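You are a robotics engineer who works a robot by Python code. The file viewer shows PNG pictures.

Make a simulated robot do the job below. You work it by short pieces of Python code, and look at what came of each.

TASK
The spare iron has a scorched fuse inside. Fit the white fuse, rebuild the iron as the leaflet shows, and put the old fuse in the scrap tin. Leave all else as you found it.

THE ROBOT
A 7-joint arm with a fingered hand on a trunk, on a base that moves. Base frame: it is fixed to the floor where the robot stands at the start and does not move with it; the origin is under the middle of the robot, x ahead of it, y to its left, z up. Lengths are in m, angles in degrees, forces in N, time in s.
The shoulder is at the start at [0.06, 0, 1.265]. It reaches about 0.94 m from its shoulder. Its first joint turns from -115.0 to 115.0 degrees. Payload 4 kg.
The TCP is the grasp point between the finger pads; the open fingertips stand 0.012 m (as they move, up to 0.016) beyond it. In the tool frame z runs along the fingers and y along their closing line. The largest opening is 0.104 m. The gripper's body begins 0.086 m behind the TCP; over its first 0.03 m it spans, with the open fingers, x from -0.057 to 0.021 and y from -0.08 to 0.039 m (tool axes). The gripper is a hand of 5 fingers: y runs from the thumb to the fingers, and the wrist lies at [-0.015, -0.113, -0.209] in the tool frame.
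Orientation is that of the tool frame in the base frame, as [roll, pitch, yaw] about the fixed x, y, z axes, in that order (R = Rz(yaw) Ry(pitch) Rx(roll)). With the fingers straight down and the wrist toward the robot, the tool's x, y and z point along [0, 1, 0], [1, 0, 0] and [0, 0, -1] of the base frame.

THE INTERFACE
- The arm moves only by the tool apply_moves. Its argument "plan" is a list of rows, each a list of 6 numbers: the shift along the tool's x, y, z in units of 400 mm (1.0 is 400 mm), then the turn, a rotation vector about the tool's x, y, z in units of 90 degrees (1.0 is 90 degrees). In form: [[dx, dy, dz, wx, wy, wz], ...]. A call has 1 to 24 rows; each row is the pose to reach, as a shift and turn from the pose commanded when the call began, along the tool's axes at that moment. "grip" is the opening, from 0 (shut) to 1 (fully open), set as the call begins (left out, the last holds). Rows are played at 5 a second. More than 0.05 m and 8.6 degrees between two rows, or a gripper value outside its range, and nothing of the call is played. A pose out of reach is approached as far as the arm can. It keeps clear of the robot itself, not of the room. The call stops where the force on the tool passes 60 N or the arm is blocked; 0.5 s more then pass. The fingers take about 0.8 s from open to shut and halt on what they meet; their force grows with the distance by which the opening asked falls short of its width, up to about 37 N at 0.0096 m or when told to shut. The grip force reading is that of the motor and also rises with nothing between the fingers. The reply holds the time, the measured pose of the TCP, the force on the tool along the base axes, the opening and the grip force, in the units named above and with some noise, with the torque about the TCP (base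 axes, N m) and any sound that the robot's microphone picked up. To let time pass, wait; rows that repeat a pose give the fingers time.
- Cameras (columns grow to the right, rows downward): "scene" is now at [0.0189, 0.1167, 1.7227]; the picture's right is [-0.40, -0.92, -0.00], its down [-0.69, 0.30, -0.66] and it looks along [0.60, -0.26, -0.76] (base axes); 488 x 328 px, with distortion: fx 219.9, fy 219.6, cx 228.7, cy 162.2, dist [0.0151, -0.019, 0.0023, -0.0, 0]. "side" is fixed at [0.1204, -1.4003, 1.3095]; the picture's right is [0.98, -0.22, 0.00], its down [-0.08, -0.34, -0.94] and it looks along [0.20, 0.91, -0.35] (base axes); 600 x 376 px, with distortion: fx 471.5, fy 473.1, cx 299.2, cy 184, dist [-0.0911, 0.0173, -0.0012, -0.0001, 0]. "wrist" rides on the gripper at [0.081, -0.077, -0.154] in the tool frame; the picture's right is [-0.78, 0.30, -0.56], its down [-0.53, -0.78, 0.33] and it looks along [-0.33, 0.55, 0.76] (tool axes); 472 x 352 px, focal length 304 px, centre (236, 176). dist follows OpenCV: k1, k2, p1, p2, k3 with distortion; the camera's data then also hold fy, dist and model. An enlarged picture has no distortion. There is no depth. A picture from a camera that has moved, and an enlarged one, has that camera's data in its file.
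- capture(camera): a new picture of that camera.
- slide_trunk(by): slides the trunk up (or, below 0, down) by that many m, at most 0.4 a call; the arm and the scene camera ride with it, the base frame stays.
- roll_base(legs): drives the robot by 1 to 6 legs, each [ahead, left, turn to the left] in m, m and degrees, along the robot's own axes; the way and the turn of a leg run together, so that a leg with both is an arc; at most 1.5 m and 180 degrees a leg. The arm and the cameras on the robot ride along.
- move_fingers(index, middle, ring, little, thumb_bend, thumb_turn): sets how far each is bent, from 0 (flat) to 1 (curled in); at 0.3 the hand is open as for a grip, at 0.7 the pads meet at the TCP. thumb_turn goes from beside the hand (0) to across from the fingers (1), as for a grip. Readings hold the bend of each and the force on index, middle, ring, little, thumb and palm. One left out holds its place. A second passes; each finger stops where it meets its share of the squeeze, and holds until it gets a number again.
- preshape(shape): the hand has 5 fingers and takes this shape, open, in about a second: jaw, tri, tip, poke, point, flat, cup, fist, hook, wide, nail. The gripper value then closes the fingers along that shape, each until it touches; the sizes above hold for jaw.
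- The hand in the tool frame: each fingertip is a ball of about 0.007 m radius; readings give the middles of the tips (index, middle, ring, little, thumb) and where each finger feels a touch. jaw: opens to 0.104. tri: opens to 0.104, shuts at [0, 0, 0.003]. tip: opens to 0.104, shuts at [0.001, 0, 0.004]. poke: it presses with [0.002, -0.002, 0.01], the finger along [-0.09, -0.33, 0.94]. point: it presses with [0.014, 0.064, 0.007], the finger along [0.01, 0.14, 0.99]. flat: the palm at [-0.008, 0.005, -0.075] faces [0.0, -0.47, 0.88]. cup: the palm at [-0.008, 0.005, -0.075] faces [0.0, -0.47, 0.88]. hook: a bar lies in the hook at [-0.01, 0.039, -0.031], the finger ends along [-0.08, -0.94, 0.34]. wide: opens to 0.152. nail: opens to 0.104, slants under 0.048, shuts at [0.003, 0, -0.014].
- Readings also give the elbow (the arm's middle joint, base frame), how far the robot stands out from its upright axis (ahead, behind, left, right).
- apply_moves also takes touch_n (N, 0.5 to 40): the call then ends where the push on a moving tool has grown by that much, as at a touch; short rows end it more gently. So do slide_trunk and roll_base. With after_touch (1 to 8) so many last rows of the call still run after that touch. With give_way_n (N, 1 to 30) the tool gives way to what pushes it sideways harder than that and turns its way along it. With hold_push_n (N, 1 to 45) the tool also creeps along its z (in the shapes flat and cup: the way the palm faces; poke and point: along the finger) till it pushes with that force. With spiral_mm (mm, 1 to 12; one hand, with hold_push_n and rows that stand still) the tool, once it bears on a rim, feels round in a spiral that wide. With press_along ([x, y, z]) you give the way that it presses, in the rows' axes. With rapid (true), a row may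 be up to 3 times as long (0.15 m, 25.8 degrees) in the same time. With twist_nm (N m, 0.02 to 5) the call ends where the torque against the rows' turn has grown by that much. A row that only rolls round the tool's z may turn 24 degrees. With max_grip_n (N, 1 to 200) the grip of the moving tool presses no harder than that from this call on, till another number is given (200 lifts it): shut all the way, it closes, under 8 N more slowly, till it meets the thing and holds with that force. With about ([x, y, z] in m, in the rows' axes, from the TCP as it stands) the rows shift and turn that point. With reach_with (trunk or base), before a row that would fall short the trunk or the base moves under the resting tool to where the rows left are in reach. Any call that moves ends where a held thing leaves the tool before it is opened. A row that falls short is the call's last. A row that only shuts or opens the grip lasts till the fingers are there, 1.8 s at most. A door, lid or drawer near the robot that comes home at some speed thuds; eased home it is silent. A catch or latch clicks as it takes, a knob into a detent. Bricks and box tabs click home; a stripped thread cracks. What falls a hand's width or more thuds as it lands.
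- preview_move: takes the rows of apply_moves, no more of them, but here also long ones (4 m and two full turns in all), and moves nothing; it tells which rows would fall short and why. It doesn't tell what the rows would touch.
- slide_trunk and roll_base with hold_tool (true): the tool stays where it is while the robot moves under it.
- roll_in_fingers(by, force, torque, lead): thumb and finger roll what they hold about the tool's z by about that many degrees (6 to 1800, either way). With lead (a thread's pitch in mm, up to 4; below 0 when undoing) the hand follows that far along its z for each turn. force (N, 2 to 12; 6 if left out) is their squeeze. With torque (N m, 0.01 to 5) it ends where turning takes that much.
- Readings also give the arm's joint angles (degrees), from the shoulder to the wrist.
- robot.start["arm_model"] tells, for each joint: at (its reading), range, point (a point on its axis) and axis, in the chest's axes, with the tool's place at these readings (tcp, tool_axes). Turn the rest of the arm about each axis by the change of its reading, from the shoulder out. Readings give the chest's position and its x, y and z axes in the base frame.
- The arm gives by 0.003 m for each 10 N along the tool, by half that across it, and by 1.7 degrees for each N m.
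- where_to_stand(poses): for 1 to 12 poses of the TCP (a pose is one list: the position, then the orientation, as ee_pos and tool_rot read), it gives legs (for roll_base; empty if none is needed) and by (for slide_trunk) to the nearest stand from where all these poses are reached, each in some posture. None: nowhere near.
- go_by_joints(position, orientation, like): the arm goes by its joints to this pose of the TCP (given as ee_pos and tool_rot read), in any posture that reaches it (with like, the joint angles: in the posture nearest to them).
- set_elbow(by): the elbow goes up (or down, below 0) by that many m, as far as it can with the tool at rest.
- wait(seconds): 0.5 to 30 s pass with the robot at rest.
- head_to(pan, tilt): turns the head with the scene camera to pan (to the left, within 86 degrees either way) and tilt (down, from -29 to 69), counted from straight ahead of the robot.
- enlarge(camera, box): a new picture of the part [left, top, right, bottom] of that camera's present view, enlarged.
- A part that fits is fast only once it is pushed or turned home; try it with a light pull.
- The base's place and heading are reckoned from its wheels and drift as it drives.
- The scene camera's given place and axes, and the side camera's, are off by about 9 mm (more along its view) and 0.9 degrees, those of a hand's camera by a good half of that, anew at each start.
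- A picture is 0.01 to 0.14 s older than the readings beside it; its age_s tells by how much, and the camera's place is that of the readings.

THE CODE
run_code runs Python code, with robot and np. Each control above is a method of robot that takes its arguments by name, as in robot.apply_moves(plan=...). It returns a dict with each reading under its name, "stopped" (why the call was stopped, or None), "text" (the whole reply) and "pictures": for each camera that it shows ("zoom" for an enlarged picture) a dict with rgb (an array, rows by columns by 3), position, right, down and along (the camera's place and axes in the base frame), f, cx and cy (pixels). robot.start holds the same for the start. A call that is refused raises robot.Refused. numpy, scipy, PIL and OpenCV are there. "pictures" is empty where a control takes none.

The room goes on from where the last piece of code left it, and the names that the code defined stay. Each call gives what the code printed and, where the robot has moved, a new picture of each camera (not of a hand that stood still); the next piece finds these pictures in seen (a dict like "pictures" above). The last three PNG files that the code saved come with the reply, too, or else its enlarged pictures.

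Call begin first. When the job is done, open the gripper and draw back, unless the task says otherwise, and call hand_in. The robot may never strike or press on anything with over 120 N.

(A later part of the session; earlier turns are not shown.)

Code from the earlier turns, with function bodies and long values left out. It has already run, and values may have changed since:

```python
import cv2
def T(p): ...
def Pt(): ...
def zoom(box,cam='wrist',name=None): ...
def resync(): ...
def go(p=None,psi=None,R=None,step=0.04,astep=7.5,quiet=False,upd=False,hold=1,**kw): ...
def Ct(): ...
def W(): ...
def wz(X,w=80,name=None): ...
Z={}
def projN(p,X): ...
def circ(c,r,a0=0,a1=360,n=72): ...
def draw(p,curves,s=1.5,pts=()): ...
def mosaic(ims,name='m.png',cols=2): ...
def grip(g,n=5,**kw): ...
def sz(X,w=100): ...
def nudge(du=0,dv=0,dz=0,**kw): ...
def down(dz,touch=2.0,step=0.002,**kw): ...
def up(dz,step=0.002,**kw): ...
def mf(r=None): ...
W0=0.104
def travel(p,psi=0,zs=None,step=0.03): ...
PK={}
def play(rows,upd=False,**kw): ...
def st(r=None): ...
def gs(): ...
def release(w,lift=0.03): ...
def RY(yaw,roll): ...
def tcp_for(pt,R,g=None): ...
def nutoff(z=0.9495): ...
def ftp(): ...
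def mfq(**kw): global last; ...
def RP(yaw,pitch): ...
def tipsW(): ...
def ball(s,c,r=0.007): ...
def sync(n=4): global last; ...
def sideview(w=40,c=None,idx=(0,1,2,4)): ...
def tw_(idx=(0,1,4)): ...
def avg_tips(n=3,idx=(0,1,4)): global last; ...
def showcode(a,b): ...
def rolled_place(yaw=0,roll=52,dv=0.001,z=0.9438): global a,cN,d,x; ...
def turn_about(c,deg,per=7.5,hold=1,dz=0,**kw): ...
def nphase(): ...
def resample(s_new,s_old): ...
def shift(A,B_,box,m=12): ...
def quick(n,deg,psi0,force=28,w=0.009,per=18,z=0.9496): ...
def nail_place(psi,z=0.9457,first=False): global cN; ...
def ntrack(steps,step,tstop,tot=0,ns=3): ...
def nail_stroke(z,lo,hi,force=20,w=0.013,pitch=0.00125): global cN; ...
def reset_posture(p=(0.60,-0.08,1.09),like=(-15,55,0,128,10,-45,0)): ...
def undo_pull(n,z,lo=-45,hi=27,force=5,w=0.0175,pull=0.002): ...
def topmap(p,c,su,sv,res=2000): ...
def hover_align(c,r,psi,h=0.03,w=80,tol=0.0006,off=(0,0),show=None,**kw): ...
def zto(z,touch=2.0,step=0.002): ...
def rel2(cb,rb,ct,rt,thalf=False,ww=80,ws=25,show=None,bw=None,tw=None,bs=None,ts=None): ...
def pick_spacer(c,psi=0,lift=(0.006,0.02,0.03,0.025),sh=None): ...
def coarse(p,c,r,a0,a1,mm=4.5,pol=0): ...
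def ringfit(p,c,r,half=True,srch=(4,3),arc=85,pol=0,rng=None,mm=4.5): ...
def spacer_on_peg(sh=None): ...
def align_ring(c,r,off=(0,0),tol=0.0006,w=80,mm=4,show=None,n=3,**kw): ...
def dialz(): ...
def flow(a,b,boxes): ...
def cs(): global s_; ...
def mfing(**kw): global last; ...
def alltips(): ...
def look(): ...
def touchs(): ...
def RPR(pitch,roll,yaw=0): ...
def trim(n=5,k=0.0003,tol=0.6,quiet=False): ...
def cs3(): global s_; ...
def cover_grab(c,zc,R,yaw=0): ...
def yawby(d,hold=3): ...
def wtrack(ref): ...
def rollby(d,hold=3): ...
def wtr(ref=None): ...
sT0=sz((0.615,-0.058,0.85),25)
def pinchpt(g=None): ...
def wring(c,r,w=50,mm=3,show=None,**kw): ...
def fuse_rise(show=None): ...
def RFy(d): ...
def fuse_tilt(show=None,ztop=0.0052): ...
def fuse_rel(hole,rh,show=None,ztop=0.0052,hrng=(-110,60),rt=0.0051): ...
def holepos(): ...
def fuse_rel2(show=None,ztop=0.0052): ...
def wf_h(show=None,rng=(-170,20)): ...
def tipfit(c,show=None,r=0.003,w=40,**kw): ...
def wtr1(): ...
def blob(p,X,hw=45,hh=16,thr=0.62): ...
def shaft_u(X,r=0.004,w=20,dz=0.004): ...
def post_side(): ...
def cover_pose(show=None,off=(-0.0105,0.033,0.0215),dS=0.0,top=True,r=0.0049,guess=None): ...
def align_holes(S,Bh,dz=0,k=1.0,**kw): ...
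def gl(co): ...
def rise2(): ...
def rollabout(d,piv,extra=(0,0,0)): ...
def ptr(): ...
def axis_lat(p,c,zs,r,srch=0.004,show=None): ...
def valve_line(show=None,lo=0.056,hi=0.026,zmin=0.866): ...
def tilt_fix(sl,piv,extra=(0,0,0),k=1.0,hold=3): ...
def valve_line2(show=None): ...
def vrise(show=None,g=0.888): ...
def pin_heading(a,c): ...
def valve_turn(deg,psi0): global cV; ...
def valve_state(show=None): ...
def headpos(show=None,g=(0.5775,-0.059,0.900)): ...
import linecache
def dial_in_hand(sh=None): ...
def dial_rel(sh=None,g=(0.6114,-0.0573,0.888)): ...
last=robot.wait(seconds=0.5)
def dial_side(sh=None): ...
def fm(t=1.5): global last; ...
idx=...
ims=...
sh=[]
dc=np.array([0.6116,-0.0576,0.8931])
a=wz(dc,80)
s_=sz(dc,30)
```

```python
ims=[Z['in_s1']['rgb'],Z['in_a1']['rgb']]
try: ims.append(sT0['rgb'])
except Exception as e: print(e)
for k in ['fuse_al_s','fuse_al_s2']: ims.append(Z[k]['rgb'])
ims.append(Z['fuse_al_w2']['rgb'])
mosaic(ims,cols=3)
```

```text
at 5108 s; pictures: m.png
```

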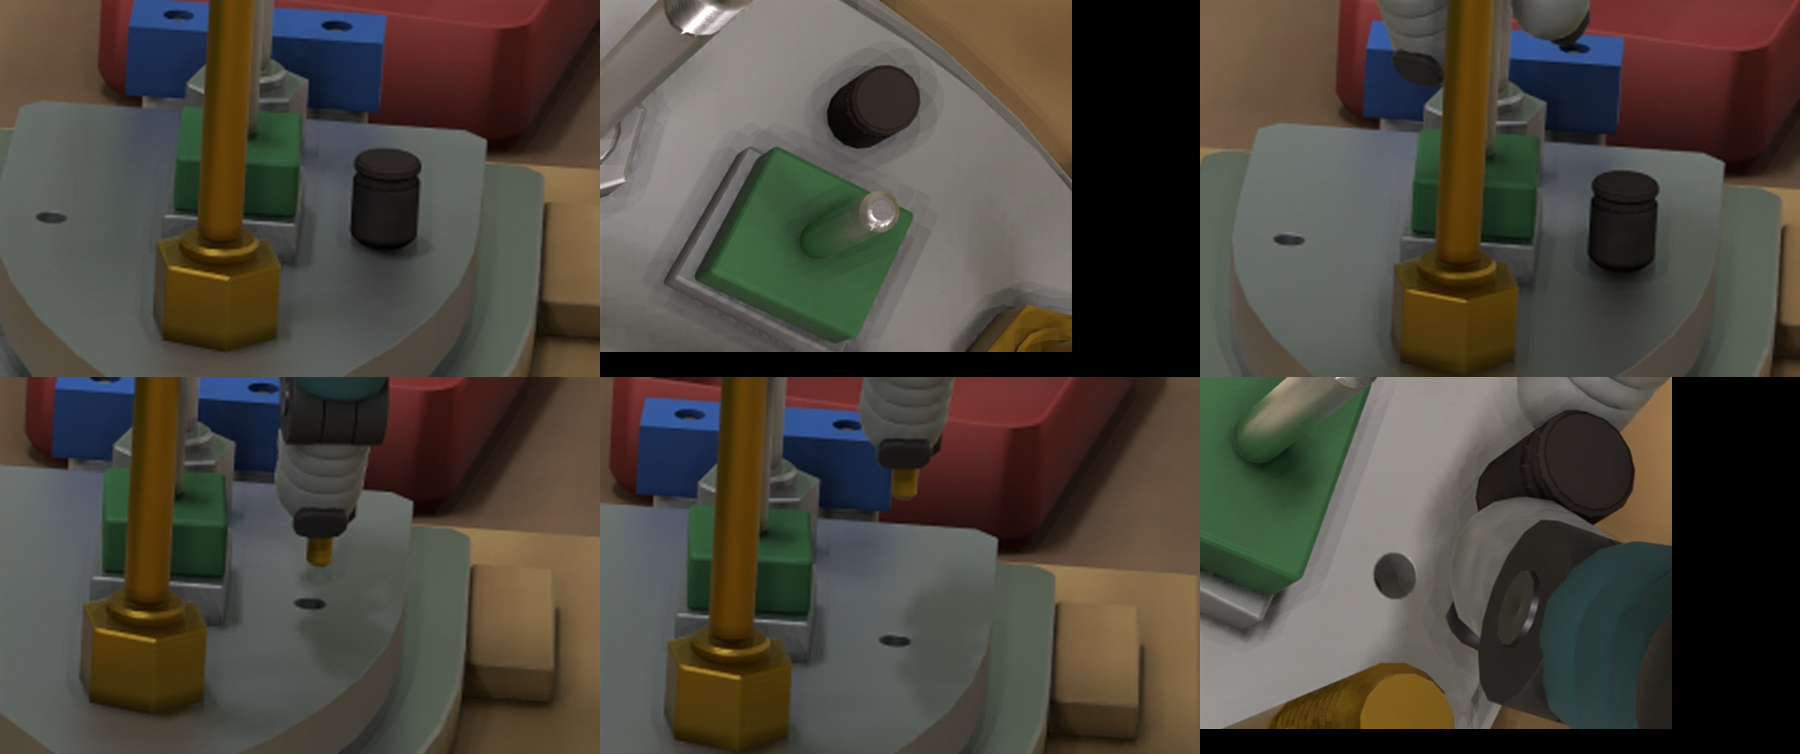

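```python
s_old=Z['dial_home'][1];s_new=resample(Z['dial_now1'][1],s_old)
for nm,box in dict(dialL=(215,160,255,240),dialR=(330,160,375,240),dialBot=(305,265,365,300),valve=(60,100,170,260),post=(255,30,315,70),plateR=(410,140,460,200),hole=(240,345,305,375),cover=(540,195,590,260)).items():
    print(nm,shift(s_old['rgb'],s_new,box))
print('px/mm',np.linalg.norm(projN(s_old,np.array([0.611,-0.0576,0.893]))-projN(s_old,np.array([0.612,-0.0576,0.893]))))
showcode(279,284);showcode(314,324)
```

```text
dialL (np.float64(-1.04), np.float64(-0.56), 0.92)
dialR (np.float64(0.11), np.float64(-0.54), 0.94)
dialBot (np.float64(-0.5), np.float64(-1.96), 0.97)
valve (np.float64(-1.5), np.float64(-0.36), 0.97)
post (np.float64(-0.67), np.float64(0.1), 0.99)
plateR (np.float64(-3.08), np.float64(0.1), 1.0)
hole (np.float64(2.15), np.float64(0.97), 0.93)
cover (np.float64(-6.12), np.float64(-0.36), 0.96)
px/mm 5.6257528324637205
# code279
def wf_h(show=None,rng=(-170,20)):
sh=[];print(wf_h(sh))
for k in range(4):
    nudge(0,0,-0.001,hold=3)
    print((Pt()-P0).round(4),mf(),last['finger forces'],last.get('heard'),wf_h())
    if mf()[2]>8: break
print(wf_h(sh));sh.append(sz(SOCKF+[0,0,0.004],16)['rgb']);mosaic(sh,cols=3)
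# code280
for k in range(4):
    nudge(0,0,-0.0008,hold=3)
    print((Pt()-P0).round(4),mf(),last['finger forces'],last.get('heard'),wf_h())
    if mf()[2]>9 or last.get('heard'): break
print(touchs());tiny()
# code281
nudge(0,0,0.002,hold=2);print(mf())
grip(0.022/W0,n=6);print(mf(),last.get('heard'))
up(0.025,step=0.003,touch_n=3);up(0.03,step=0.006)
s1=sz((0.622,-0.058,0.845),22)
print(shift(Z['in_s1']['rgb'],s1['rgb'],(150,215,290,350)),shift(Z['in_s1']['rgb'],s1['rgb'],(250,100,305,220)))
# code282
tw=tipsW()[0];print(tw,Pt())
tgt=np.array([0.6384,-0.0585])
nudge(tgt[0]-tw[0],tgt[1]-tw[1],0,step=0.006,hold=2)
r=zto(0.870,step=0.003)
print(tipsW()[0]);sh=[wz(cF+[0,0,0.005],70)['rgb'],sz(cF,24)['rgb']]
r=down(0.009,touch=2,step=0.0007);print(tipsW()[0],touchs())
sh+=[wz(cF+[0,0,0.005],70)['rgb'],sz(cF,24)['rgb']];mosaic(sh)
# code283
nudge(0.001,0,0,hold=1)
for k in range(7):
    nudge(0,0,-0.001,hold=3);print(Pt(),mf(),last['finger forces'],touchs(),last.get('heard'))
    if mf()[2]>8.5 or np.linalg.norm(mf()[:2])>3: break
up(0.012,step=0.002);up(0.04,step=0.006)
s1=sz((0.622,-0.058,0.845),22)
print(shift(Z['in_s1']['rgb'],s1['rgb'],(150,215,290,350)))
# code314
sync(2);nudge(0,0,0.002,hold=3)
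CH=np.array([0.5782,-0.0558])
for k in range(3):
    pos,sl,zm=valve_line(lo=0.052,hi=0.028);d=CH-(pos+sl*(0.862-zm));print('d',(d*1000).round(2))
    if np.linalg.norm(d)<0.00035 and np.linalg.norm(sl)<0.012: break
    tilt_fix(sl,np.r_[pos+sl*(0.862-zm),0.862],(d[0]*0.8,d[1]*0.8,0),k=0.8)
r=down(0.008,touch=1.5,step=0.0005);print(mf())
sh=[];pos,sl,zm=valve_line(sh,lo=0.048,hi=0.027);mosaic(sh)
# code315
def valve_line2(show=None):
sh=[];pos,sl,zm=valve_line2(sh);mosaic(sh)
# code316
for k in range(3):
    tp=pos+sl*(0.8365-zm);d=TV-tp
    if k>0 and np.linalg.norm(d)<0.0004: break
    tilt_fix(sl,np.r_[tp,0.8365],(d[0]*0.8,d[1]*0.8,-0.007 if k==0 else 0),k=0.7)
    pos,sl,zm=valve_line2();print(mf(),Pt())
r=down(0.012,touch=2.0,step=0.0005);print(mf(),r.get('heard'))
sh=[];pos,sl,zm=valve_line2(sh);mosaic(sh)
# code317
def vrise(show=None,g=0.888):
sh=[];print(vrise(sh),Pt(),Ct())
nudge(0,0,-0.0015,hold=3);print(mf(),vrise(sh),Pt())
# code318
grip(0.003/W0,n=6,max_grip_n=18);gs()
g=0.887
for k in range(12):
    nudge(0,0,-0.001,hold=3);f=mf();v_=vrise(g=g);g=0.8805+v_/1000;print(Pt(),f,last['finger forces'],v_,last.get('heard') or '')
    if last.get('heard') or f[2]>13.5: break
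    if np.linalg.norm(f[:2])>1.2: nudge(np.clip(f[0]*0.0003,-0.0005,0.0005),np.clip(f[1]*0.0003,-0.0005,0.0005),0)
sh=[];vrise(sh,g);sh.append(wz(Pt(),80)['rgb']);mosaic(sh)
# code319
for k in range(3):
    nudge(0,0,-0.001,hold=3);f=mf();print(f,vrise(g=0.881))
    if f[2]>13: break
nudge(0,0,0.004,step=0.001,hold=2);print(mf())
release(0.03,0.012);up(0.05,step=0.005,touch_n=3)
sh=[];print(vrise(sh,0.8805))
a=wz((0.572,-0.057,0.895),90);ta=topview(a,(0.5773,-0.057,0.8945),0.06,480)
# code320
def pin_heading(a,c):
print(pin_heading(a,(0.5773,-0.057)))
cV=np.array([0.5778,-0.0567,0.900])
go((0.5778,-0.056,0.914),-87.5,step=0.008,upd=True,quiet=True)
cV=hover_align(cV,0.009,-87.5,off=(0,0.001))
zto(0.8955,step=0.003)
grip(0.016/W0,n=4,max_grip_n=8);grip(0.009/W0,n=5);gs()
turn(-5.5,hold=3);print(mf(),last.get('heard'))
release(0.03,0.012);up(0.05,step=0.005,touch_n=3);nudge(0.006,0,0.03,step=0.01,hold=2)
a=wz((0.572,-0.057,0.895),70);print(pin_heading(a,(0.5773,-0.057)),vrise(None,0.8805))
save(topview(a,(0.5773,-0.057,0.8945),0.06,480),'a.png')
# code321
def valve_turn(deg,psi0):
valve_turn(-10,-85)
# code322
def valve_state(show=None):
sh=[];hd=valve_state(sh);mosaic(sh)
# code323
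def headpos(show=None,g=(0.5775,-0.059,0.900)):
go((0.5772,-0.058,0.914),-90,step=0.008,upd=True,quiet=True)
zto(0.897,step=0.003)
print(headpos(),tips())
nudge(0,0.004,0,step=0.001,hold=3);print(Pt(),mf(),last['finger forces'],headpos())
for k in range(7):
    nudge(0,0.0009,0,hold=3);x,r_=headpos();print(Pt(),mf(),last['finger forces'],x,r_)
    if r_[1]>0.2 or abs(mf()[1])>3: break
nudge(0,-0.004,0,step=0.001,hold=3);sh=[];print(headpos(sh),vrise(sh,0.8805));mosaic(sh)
at 5108 s; pictures: none, as the robot has not moved
```

```python
last=robot.preshape(shape='tip');resync();grip(0.008/W0,n=5,max_grip_n=15);print(alltips(),last['bend'])
b=last['bend'];mfing(thumb_bend=b[4]-0.13);print(alltips(),last['bend'])
sync(3)
sh=[];dc=ringfit(wz(dc,80),dc,0.0108,half=False,mm=3)[0];print('dial',dc)
def idx_tip(n=4):
    global last
    o=[]
    for k in range(n):
        last=robot.wait(seconds=0.5);o.append(tipsW()[0])
    return np.mean(o,0)
tw=idx_tip();print(tw)
nudge(dc[0]-tw[0],dc[1]-tw[1],0,step=0.006,hold=2)
r=zto(0.925,step=0.003)
if not r['stopped']: r=zto(0.910,step=0.002)
tw=idx_tip();a=wz(dc+[0,0,0.005],110);dc=ringfit(a,dc,0.0108,half=False,mm=3)[0];print(tw,dc)
mosaic([a['rgb'],sz(dc+[0,0,0.02],50)['rgb']])
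```

```text
[[1.5, 11.3, 3.3], [-9.4, -4.1, -46.6], [-25.3, -7.1, -56.3], [-35.3, -8.2, -61.8], [-0.5, -11.3, 2.6]] [0.66, 0.93, 0.95, 0.96, 0.68, 1.0]
[[1.5, 11.3, 3.3], [-9.4, -4.1, -46.6], [-25.3, -7.2, -55.0], [-35.3, -8.2, -61.8], [-1.2, -26.4, 3.1]] [0.66, 0.93, 0.95, 0.96, 0.58, 1.0]
dial [ 0.6114 -0.0563  0.8931]
[ 0.6174 -0.0477  0.9705]
t 5121.3  | P [ 0.6018 -0.0635  0.9249] rv [-0.2 -0.1 48.1] F [ 0.7 -0.1  0.2] w 0.0229 ff [0.0, 0.0, 0.0, 0.1, 0.0, 0.1] []
t 5123.6  | P [ 0.6042 -0.0643  0.9096] rv [-0.2 -0.1 48.1] F [-0.2 -0.3 -0.1] w 0.0229 ff [0.0, 0.0, 0.0, 0.0, 0.0, 0.1] []
[ 0.6105 -0.0549  0.9067] [ 0.611  -0.0561  0.8931]
at 5126 s; pictures: scene, wrist, side, m.png
```

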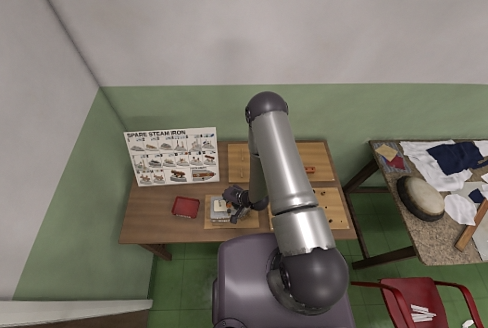

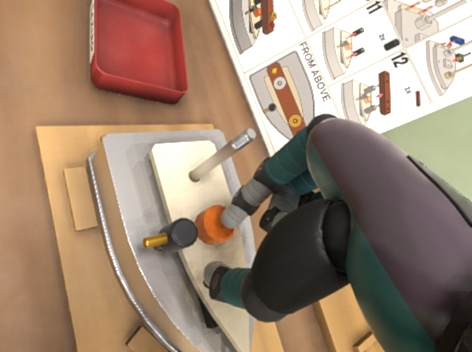

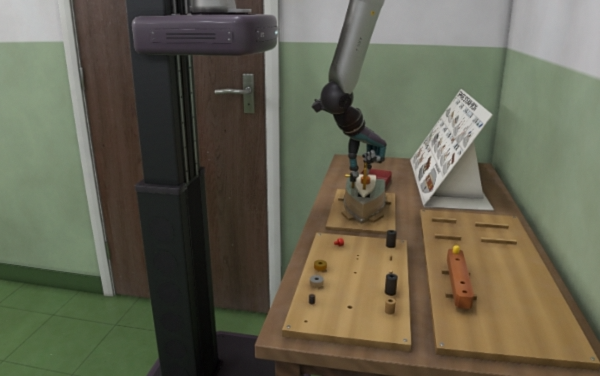

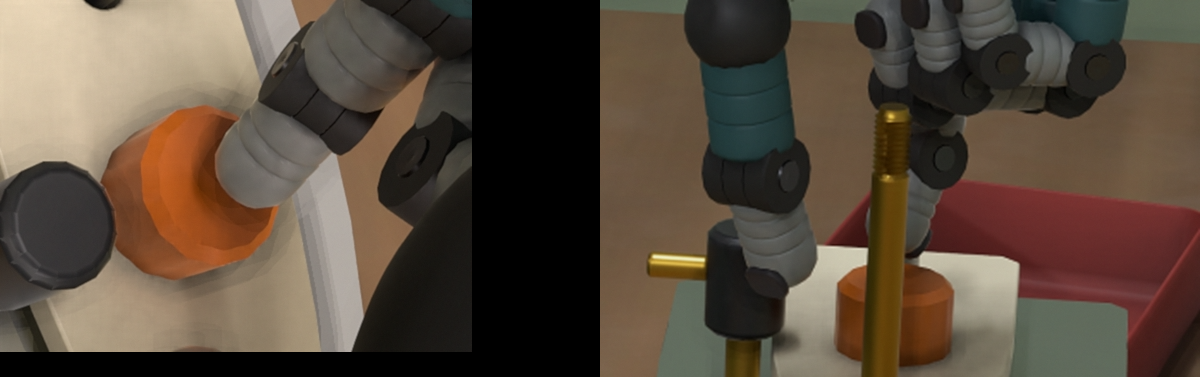

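```python
nudge(-0.0005,-0.0012,0,hold=1)
r=down(0.008,touch=1.5,step=0.0007);print(tipsW()[0],touchs(),r.get('heard'))
for k in range(10):
    r=nudge(0,0,-0.0008,hold=3);f=mf();print(Ct().round(4),f,last['finger forces'],touchs(),r.get('heard'))
    if f[2]>12 or np.linalg.norm(f[:2])>3 or r.get('heard'): break
mosaic([wz(dc+[0,0,0.005],110)['rgb'],sz(dc+[0,0,0.02],50)['rgb']])
```

```text
t 5128.8 stopped in row 10: the force on th | P [ 0.6042 -0.0666  0.906 ] rv [-0.1 -0.  48.1] F [-0.1 -0.3  0.6] w 0.0229 ff [0.0, 0.1, 0.0, 0.1, 0.0, 0.1] []
[ 0.6106 -0.0572  0.9027] [] None
[ 0.6042 -0.0666  0.9052] [0.17 0.46 1.42] [1.4, 0.0, 0.0, 0.1, 0.1, 0.0] ['touch: [[0.0045, 0.0134, 0.0125], -, -, -, -]'] None
[ 0.6042 -0.0666  0.9044] [ 0.27 -0.33  3.97] [3.8, 0.0, 0.0, 0.0, 0.0, 0.0] ['touch: [[0.0037, 0.0121, 0.0119], -, -, -, -]'] None
[ 0.6042 -0.0666  0.9036] [0.18 0.26 4.83] [4.7, 0.0, 0.1, 0.0, 0.0, 0.1] ['touch: [[0.0042, 0.0117, 0.0124], -, -, -, -]'] None
[ 0.6042 -0.0666  0.9028] [0.89 0.04 7.2 ] [7.3, 0.1, 0.0, 0.0, 0.1, 0.1] ['touch: [[0.0039, 0.0124, 0.0117], -, -, -, -]'] None
[ 0.6042 -0.0666  0.902 ] [1.04 0.49 8.68] [8.7, 0.0, 0.0, 0.0, 0.0, 0.1] ['touch: [[0.0038, 0.0111, 0.0113], -, -, -, -]'] None
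[ 0.6042 -0.0666  0.9012] [1.17 1.06 8.82] [9.0, 0.0, 0.0, 0.0, 0.0, 0.1] ['touch: [[0.0035, 0.0111, 0.011], -, -, -, -]'] None
[ 0.6042 -0.0666  0.9004] [ 1.99  1.22 10.44] [9.2, 0.0, 0.1, 0.0, 0.0, 0.1] ['touch: [[0.0039, 0.0103, 0.0108], -, -, -, -]'] None
[ 0.6042 -0.0666  0.8996] [ 2.44  1.31 12.04] [11.4, 0.1, 0.1, 0.1, 0.0, 0.1] ['touch: [[0.0038, 0.0088, 0.0111], -, -, -, -]'] None
at 5136 s; pictures: scene, wrist, side, m.png
```

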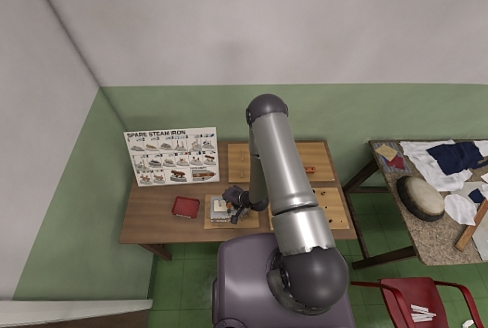

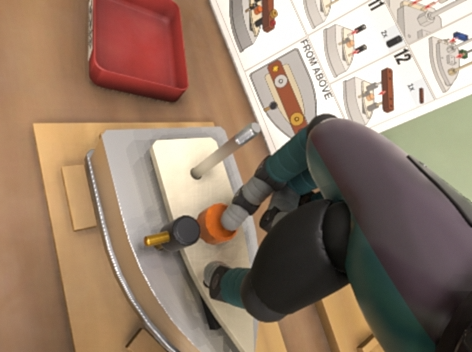

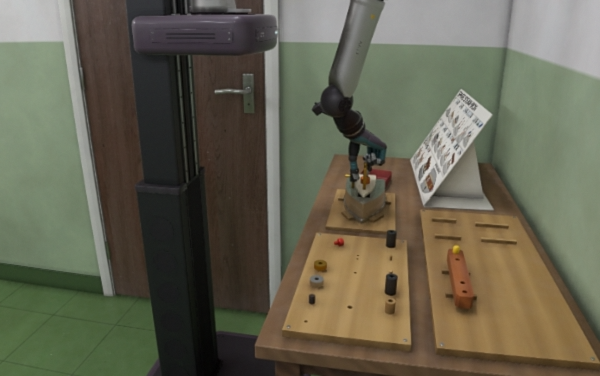

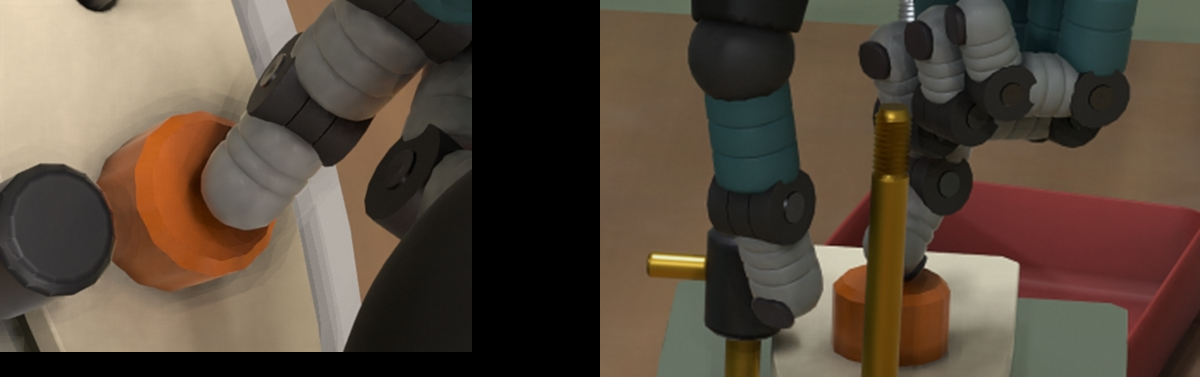

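```python
for k in range(4):
    r=nudge(0,0,0.0015,hold=2);print(mf(),r.get('heard'))
r=up(0.012,step=0.002);r=up(0.055,step=0.006,touch_n=3)
def dial_cmp():
    s_old=Z['dial_home'][1];s_n=sz(np.array([0.6116,-0.0576,0.8931]),30);s_new=resample(s_n,s_old)
    o={}
    for nm,box in dict(dialL=(215,160,255,240),dialR=(330,160,375,240),dialBot=(305,265,365,300),valve=(60,100,170,260),post=(255,30,315,70),plateR=(410,140,460,200)).items():
        o[nm]=[round(float(q),2) for q in shift(s_old['rgb'],s_new,box)]
    print(o);return s_n
s_n=dial_cmp();a=wz(dc,80)
mosaic([Z['dial_now1'][0]['rgb'],Z['dial_now1'][1]['rgb'],a['rgb'],s_n['rgb']])
```

```text
[1.5  1.46 8.28] None
[1.37 0.82 5.72] None
[0.7  0.6  2.89] None
[-0.11 -0.15 -0.19] None
{'dialL': [-1.78, 0.3, 0.93], 'dialR': [-0.94, 0.25, 0.94], 'dialBot': [-0.92, -1.63, 0.93], 'valve': [-1.71, -0.28, 0.98], 'post': [-0.82, 0.11, 0.99], 'plateR': [-3.23, 0.13, 1.0]}
at 5144 s; pictures: scene, wrist, side, m.png
```

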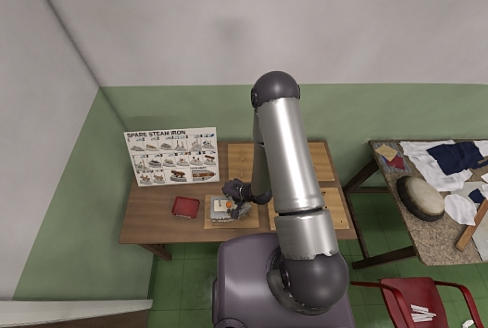

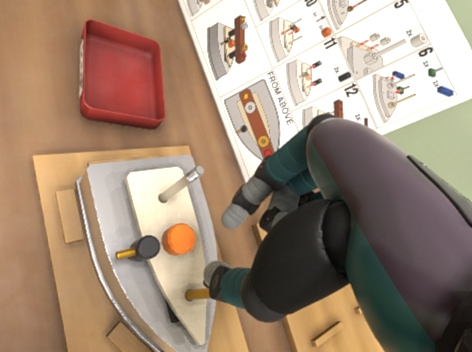

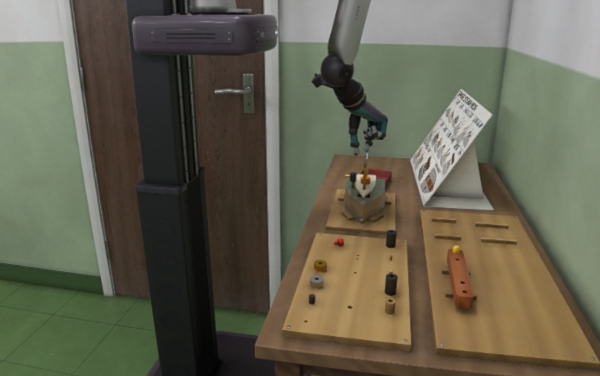

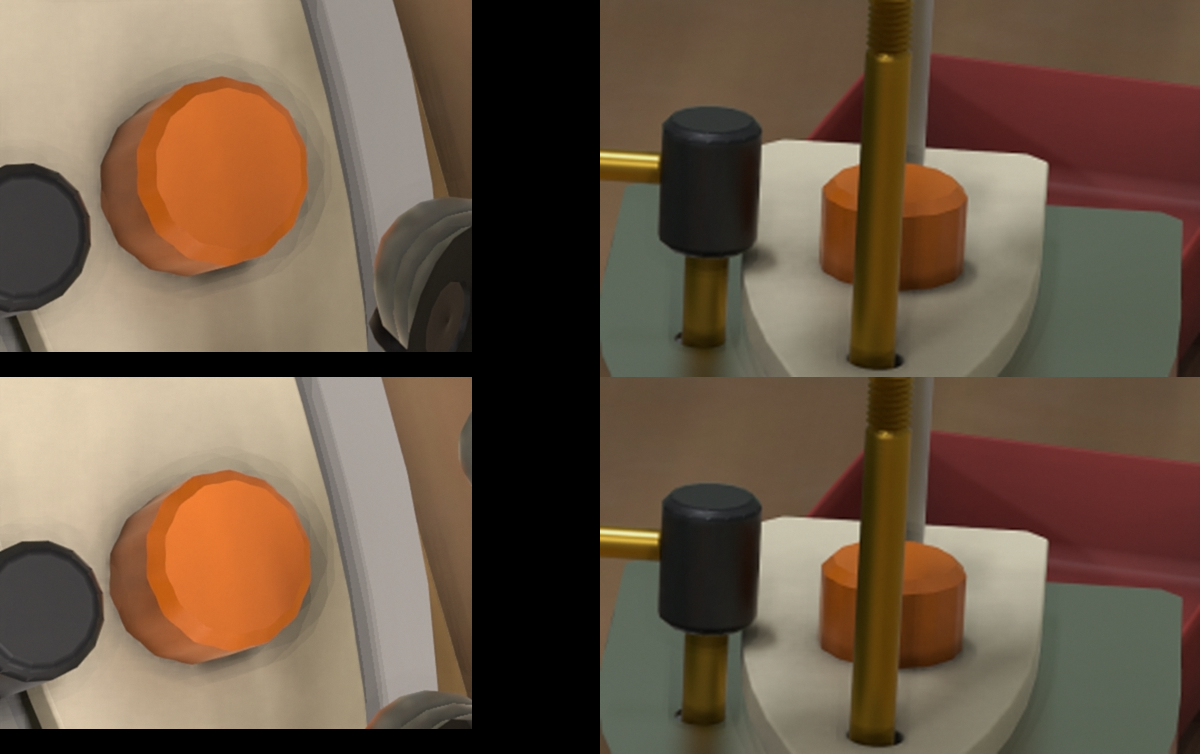

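```python
p=W()
z1=zoom([325,45,415,112])['rgb'];z2=zoom([295,0,385,67])['rgb']
mosaic([cv2.resize(z1,None,fx=1.8,fy=1.8,interpolation=cv2.INTER_CUBIC),cv2.resize(z2,None,fx=1.8,fy=1.8,interpolation=cv2.INTER_CUBIC)])
```

```text
at 5144 s; pictures: m.png
```

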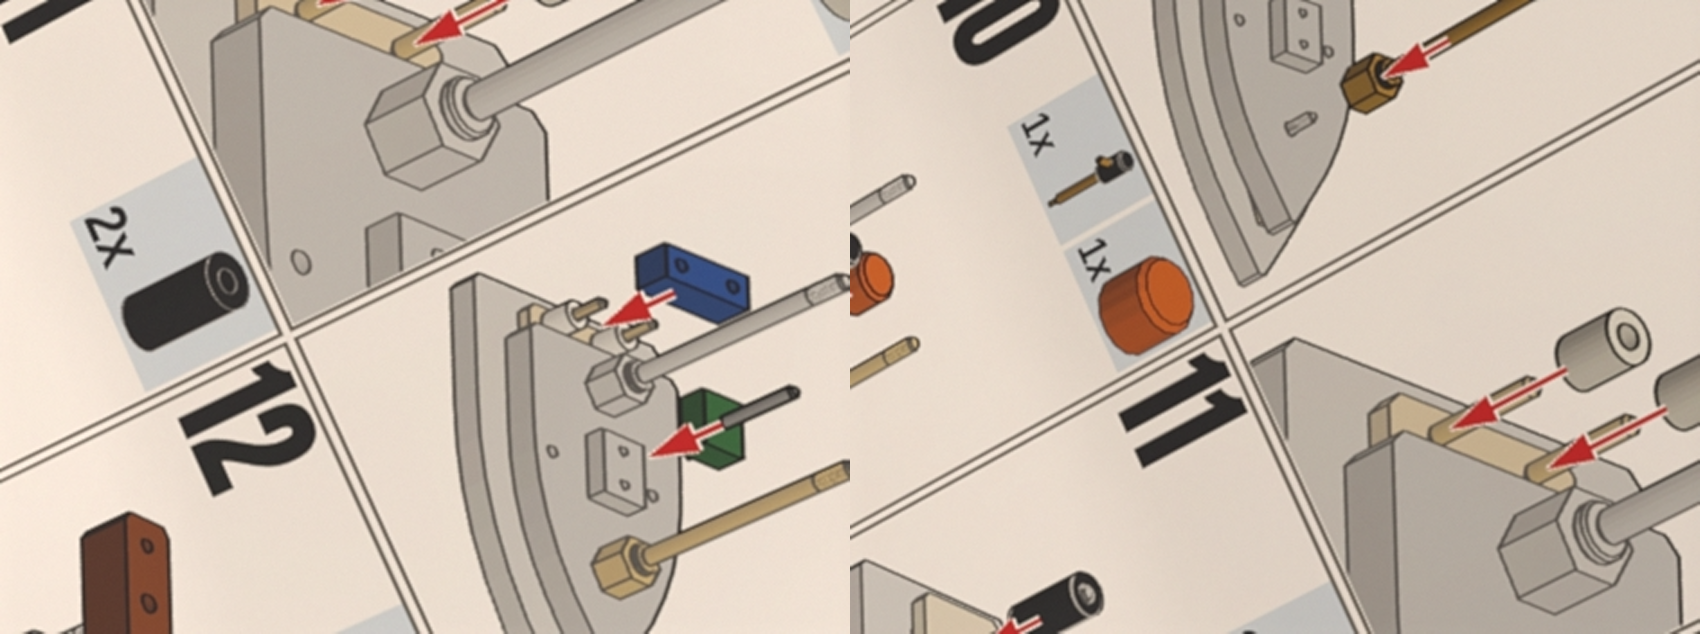

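```python
last=robot.preshape(shape='tri');resync();grip(0.035/W0,n=5,max_grip_n=13);sync(3)
go((0.6112,-0.0570,0.96),48,quiet=True,step=0.01)
dc=np.array([0.6112,-0.0565,0.8931])
dc=align_ring(dc,0.0108)
r=zto(0.925,step=0.003)
if not r['stopped']:
    dc=align_ring(dc,0.0108);r=zto(0.905)
sh=[]
if not r['stopped']:
    dc=align_ring(dc,0.0108,off=(0,0.001),show=sh);r=zto(0.8907)
if not r['stopped']:
    grip(0.025/W0,n=4);grip(0.0125/W0,n=6);gs();trim()
    for k in range(12):
        r=up(0.0008,step=0.0008);f=mf()
        print(f,last['finger forces'][4],Ct()[2].round(4),dial_side()[2].round(4),r.get('heard'))
        if r.get('heard') or r['stopped'] or f[2]<-9.5: break
dial_side(sh);mosaic(sh)
```

```text
align res mm [ 0.36 -0.61] target [ 0.6109 -0.0576  0.8931]
t 5154.2  | P [ 0.6118 -0.0577  0.9249] rv [ 0.2  0.4 48.2] F [ 0.4  0.2 -0.9] w 0.0361 ff [0.0, 0.0, 0.0, 0.1, 0.0, 0.1] []
align res mm [-0.06  0.5 ] target [ 0.6125 -0.0567  0.8931]
t 5157.0  | P [ 0.6117 -0.0566  0.9051] rv [ 0.2  0.4 48.2] F [-1.   0.3  0.9] w 0.0361 ff [0.1, 0.1, 0.1, 0.0, 0.0, 0.0] []
align res mm [-0.28 -0.25] target [ 0.6103 -0.0569  0.8931]
t 5159.7  | P [ 0.61   -0.0582  0.8899] rv [ 0.2  0.4 48.2] F [-0.6  0.5 -0.4] w 0.0361 ff [0.0, 0.1, 0.0, 0.0, 0.0, 0.0] []
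w 0.0201 ff [4.6, 5.7, 0.0, 0.1, 10.2, 0.1] F [-0.04  0.2   0.36] [[7.1, 16.6, 4.1], [-8.8, 17.7, 3.6], [-0.1, -16.1, 1.4]]
  trim [-0.04  0.2   0.36] [4.6, 5.7, 0.0, 0.1, 10.2, 0.1] [0.63, 0.63, 1.0]
[ 0.14 -0.21  0.15] 10.0 0.8921 0.8787 None
[ 0.14 -0.23 -0.31] 9.9 0.8929 0.8778 None
[-0.13  0.23 -1.37] 9.9 0.8937 0.8802 None
[-0.17  0.51 -2.94] 9.7 0.8945 0.8802 None
[-0.22  0.31 -3.65] 9.6 0.8953 0.8803 None
[-0.13  0.88 -4.02] 9.6 0.8961 0.8814 None
[ 0.18  0.41 -3.96] 9.6 0.8969 0.8816 None
[-0.03  0.99 -4.76] 10.4 0.8977 0.8827 None
[ 0.07  0.58 -5.46] 10.3 0.8985 0.8824 None
[-0.28  0.56 -5.5 ] 10.9 0.8993 0.883 None
[-1.44  0.6  -6.62] 10.8 0.9001 0.8833 None
HEARD pop
[-0.1   0.19 -0.64] 11.6 0.9009 0.8886 pop
at 5174 s; pictures: scene, wrist, side, m.png
```

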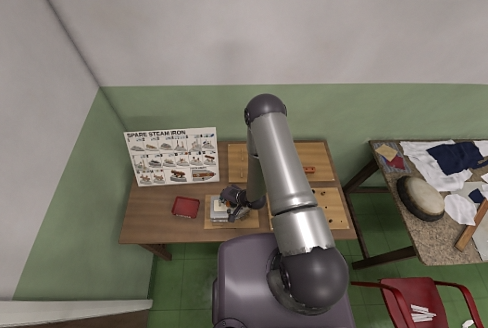

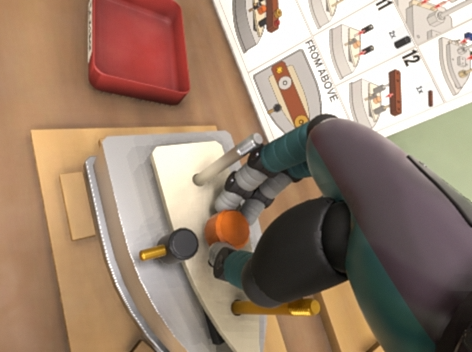

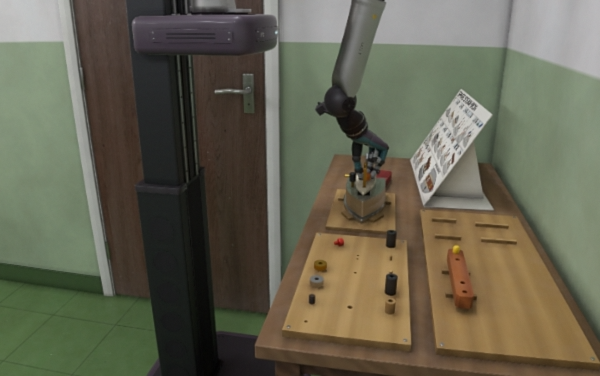

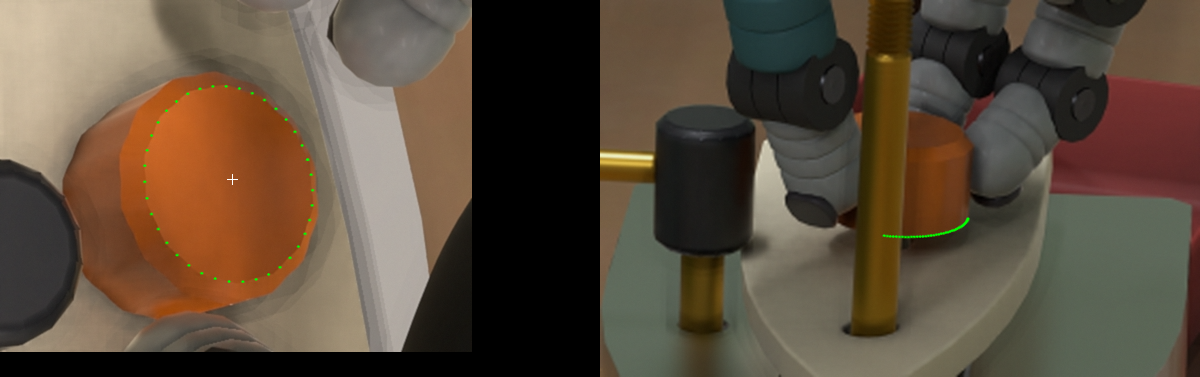

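```python
print(fm(2.0),last['finger forces'],last.get('heard'))
s1=sz(np.array([0.611,-0.07,0.86]),75);s2=sz(np.array([0.6116,-0.0576,0.8931]),30)
old=Z['plate_home_side'];
mosaic([s1['rgb'],s2['rgb'],old['rgb'],resample(sz(np.array([0.611,-0.07,0.87]),90),old),Z['dial_now1'][1]['rgb'],W()['rgb']],cols=3)
```

```text
[-0.23  0.08  0.05] [4.6, 6.7, 0.1, 0.0, 11.5, 0.0] None
at 5176 s; pictures: scene, wrist, side, m.png
```

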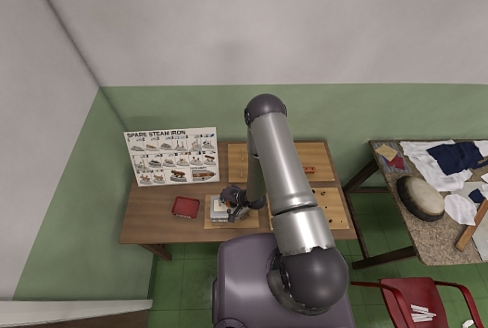

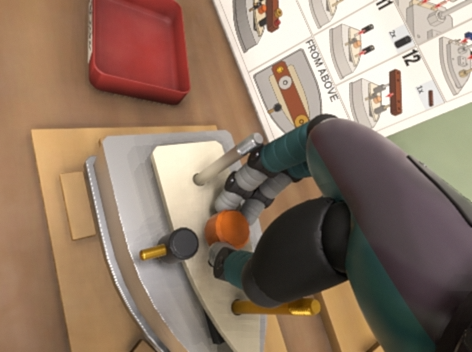

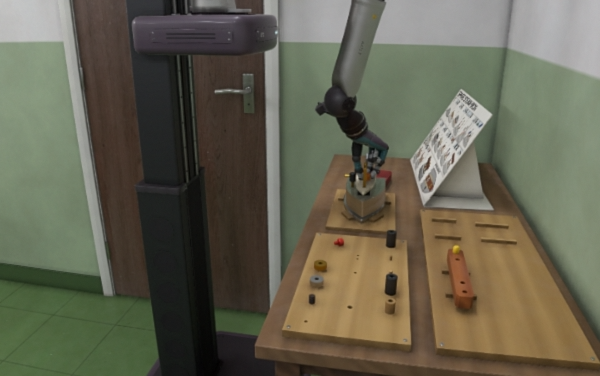

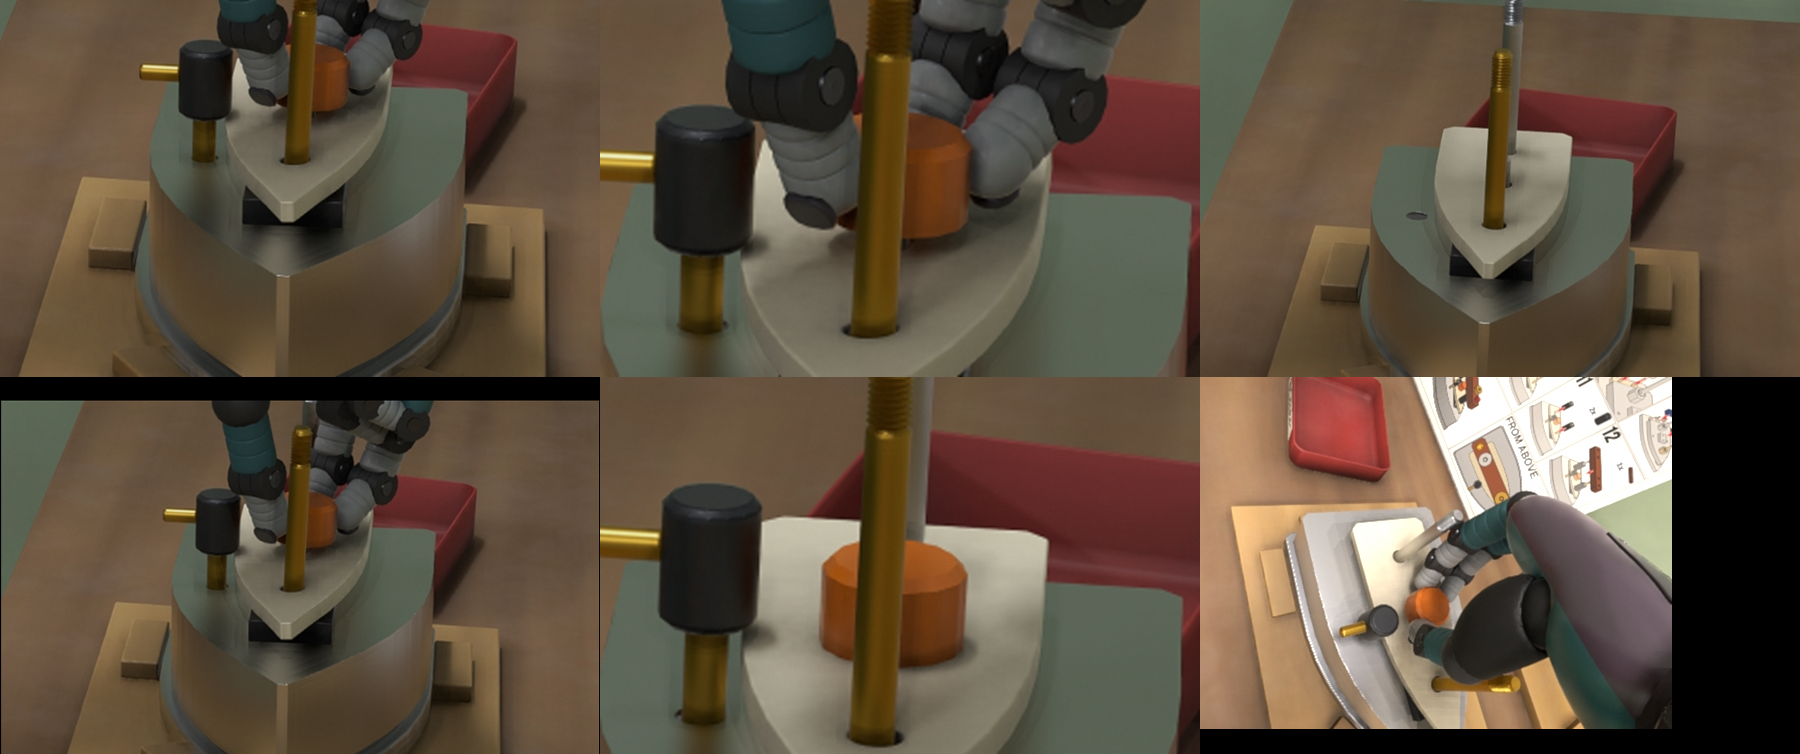

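```python
r=up(0.008,step=0.001,touch_n=2);st()
if not r['stopped']: r=up(0.03,step=0.003,touch_n=2);st()
s2=sz(np.array([0.6116,-0.0576,0.8931]),30)
a=wz(np.array([0.611,-0.0576,0.885]),50)
s3=sz(np.array([0.611,-0.0576,0.886]),12)
mosaic([draw(s2,[circ([0.6115,-0.0576,0.888],0.0027,n=16)],1.0),a['rgb'],draw(s3,[circ([0.6115,-0.0576,0.888],0.0027,n=16)],1.0),sz(np.array([0.611,-0.07,0.86]),75)['rgb']])
```

```text
t 5178.3  | P [ 0.6103 -0.0587  0.908 ] rv [ 0.1  0.4 48. ] F [ 0.3 -0.1 -0.8] w 0.0192 ff [4.7, 6.9, 0.0, 0.1, 11.1, 0.1] []
t 5181.3  | P [ 0.6092 -0.0583  0.9377] rv [ 0.1  0.4 48. ] F [-0.1 -0.  -1. ] w 0.0185 ff [5.1, 6.5, 0.0, 0.1, 11.1, 0.0] []
at 5181 s; pictures: scene, wrist, side, m.png
```

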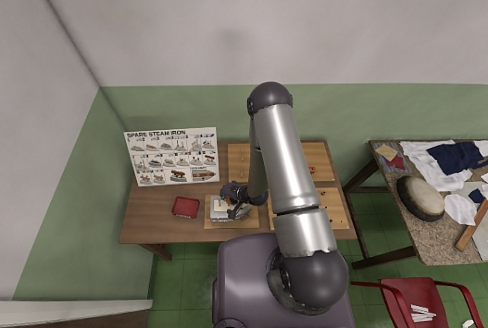

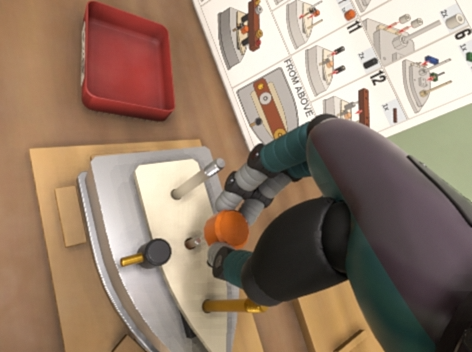

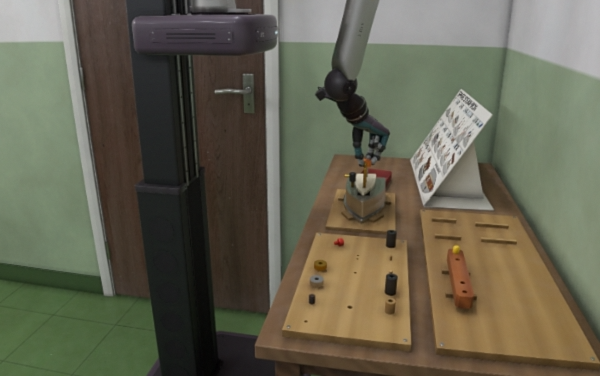

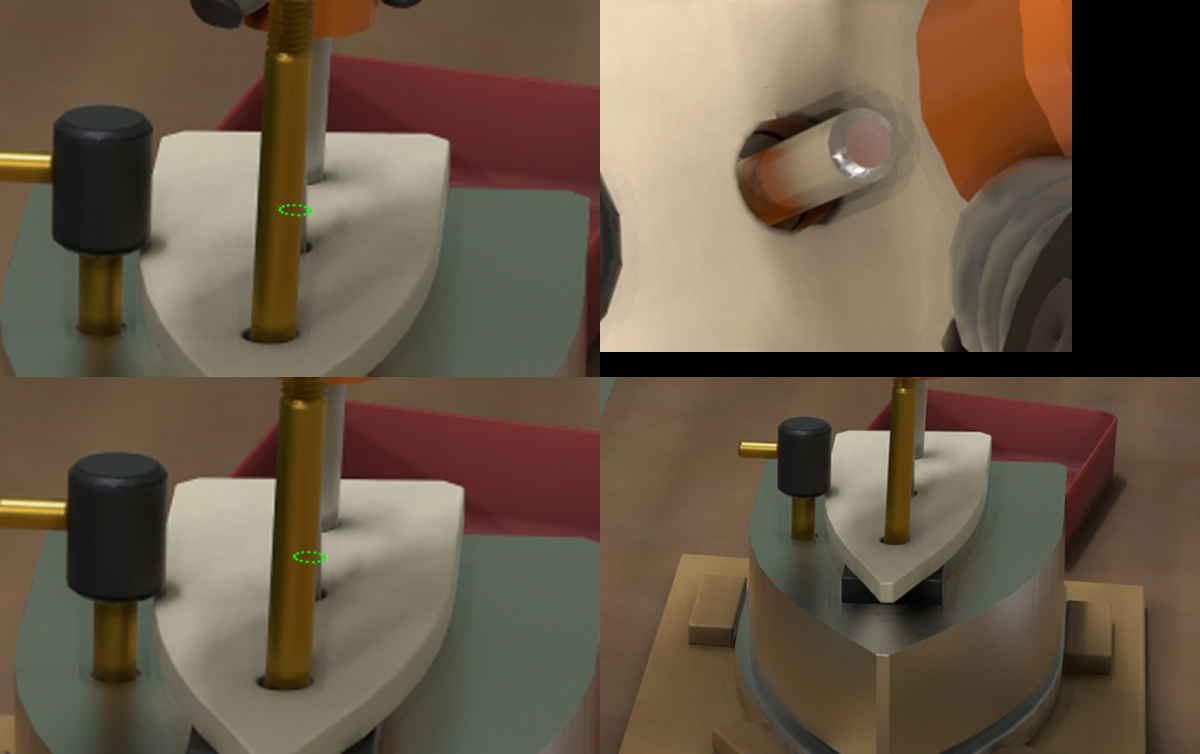

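```python
r=up(0.06,step=0.005,touch_n=3)
grip(0.015/W0,n=3,max_grip_n=9);gs()
travel((0.600,-0.475,0.845),48,zs=1.02,step=0.025);gs()
r=down(0.022,touch=2,step=0.001);print(fm(0.5),Pt())
sh=[sz((0.600,-0.475,0.825),45)['rgb']]
if r['stopped']:
    nudge(0,0,-0.0005,hold=2);release(0.036,0.05)
    c=np.array([0.600,-0.475,0.8298]);a=wz(c,80);x,_,cu=ringfit(a,c,0.0108,half=False);PK['dial']=x;print(x);sh.append(draw(a,[cu],1.0))
mosaic(sh)
```

```text
w 0.0197 ff [3.2, 5.3, 0.1, 0.0, 8.3, 0.1] F [-0.22  0.27 -0.15] [[7.6, 16.1, 3.6], [-9.2, 17.6, 4.3], [1.2, -16.3, 1.7]]
w 0.0206 ff [3.1, 5.0, 0.1, 0.0, 7.8, 0.1] F None [[9.2, 17.4, 4.3], [-9.2, 17.6, 4.3], [1.2, -15.7, 2.8]]
t 5199.2 stopped in row 21: the force on th | P [ 0.5994 -0.4768  0.8269] rv [-0.   0.  47.7] F [-0.4  0.3  0.9] w 0.0206 ff [3.2, 5.7, 0.0, 0.0, 8.4, 0.1] []
[-0.07  0.21  0.37] [ 0.5994 -0.4768  0.827 ]
[ 0.6001 -0.4756  0.8298]
at 5206 s; pictures: scene, wrist, side, m.png
```

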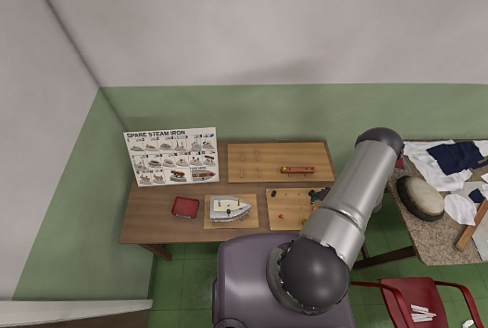

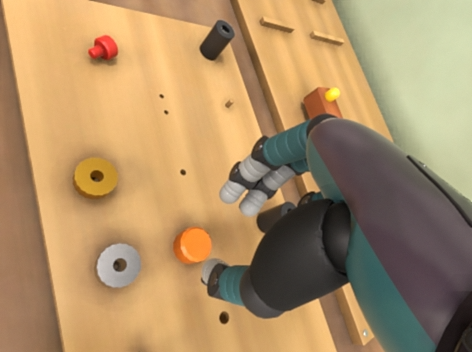

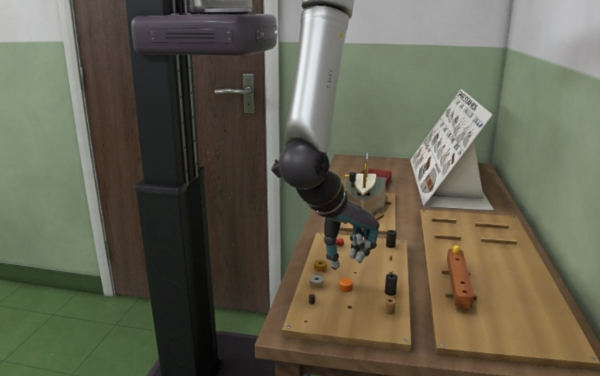

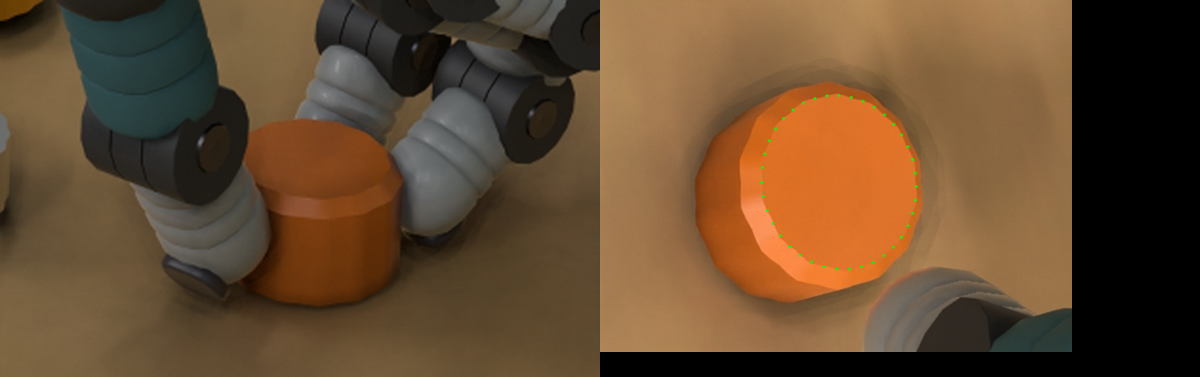

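```python
up(0.05,step=0.01)
last=robot.preshape(shape='tip');resync();grip(0.03/W0,n=4,max_grip_n=6)
travel((0.611,-0.0576,0.975),48,zs=1.02,step=0.03)
print(last['joint angles'],T(last['elbow']))
spz=np.array([0.6105,-0.0576,0.893])
A1=wz(spz-[0,0,0.006],42);F1=W()
go((0.611,-0.0576,0.99),48,quiet=True);go((0.611,-0.0576,0.99),-15,quiet=True,upd=True);go((0.611,-0.0576,0.975),-15,quiet=True,upd=True,hold=3)
A2=wz(spz-[0,0,0.006],42);F2=W()
mosaic([cv2.resize(x['rgb'],None,fx=1.6,fy=1.6,interpolation=cv2.INTER_CUBIC) for x in (A1,A2)])
```

```text
[-8.9, 69.7, 2.3, 121.1, -29.3, -44.8, -11.9] [ 0.61   -0.1502  1.5244]
at 5223 s; pictures: scene, wrist, side, m.png
```

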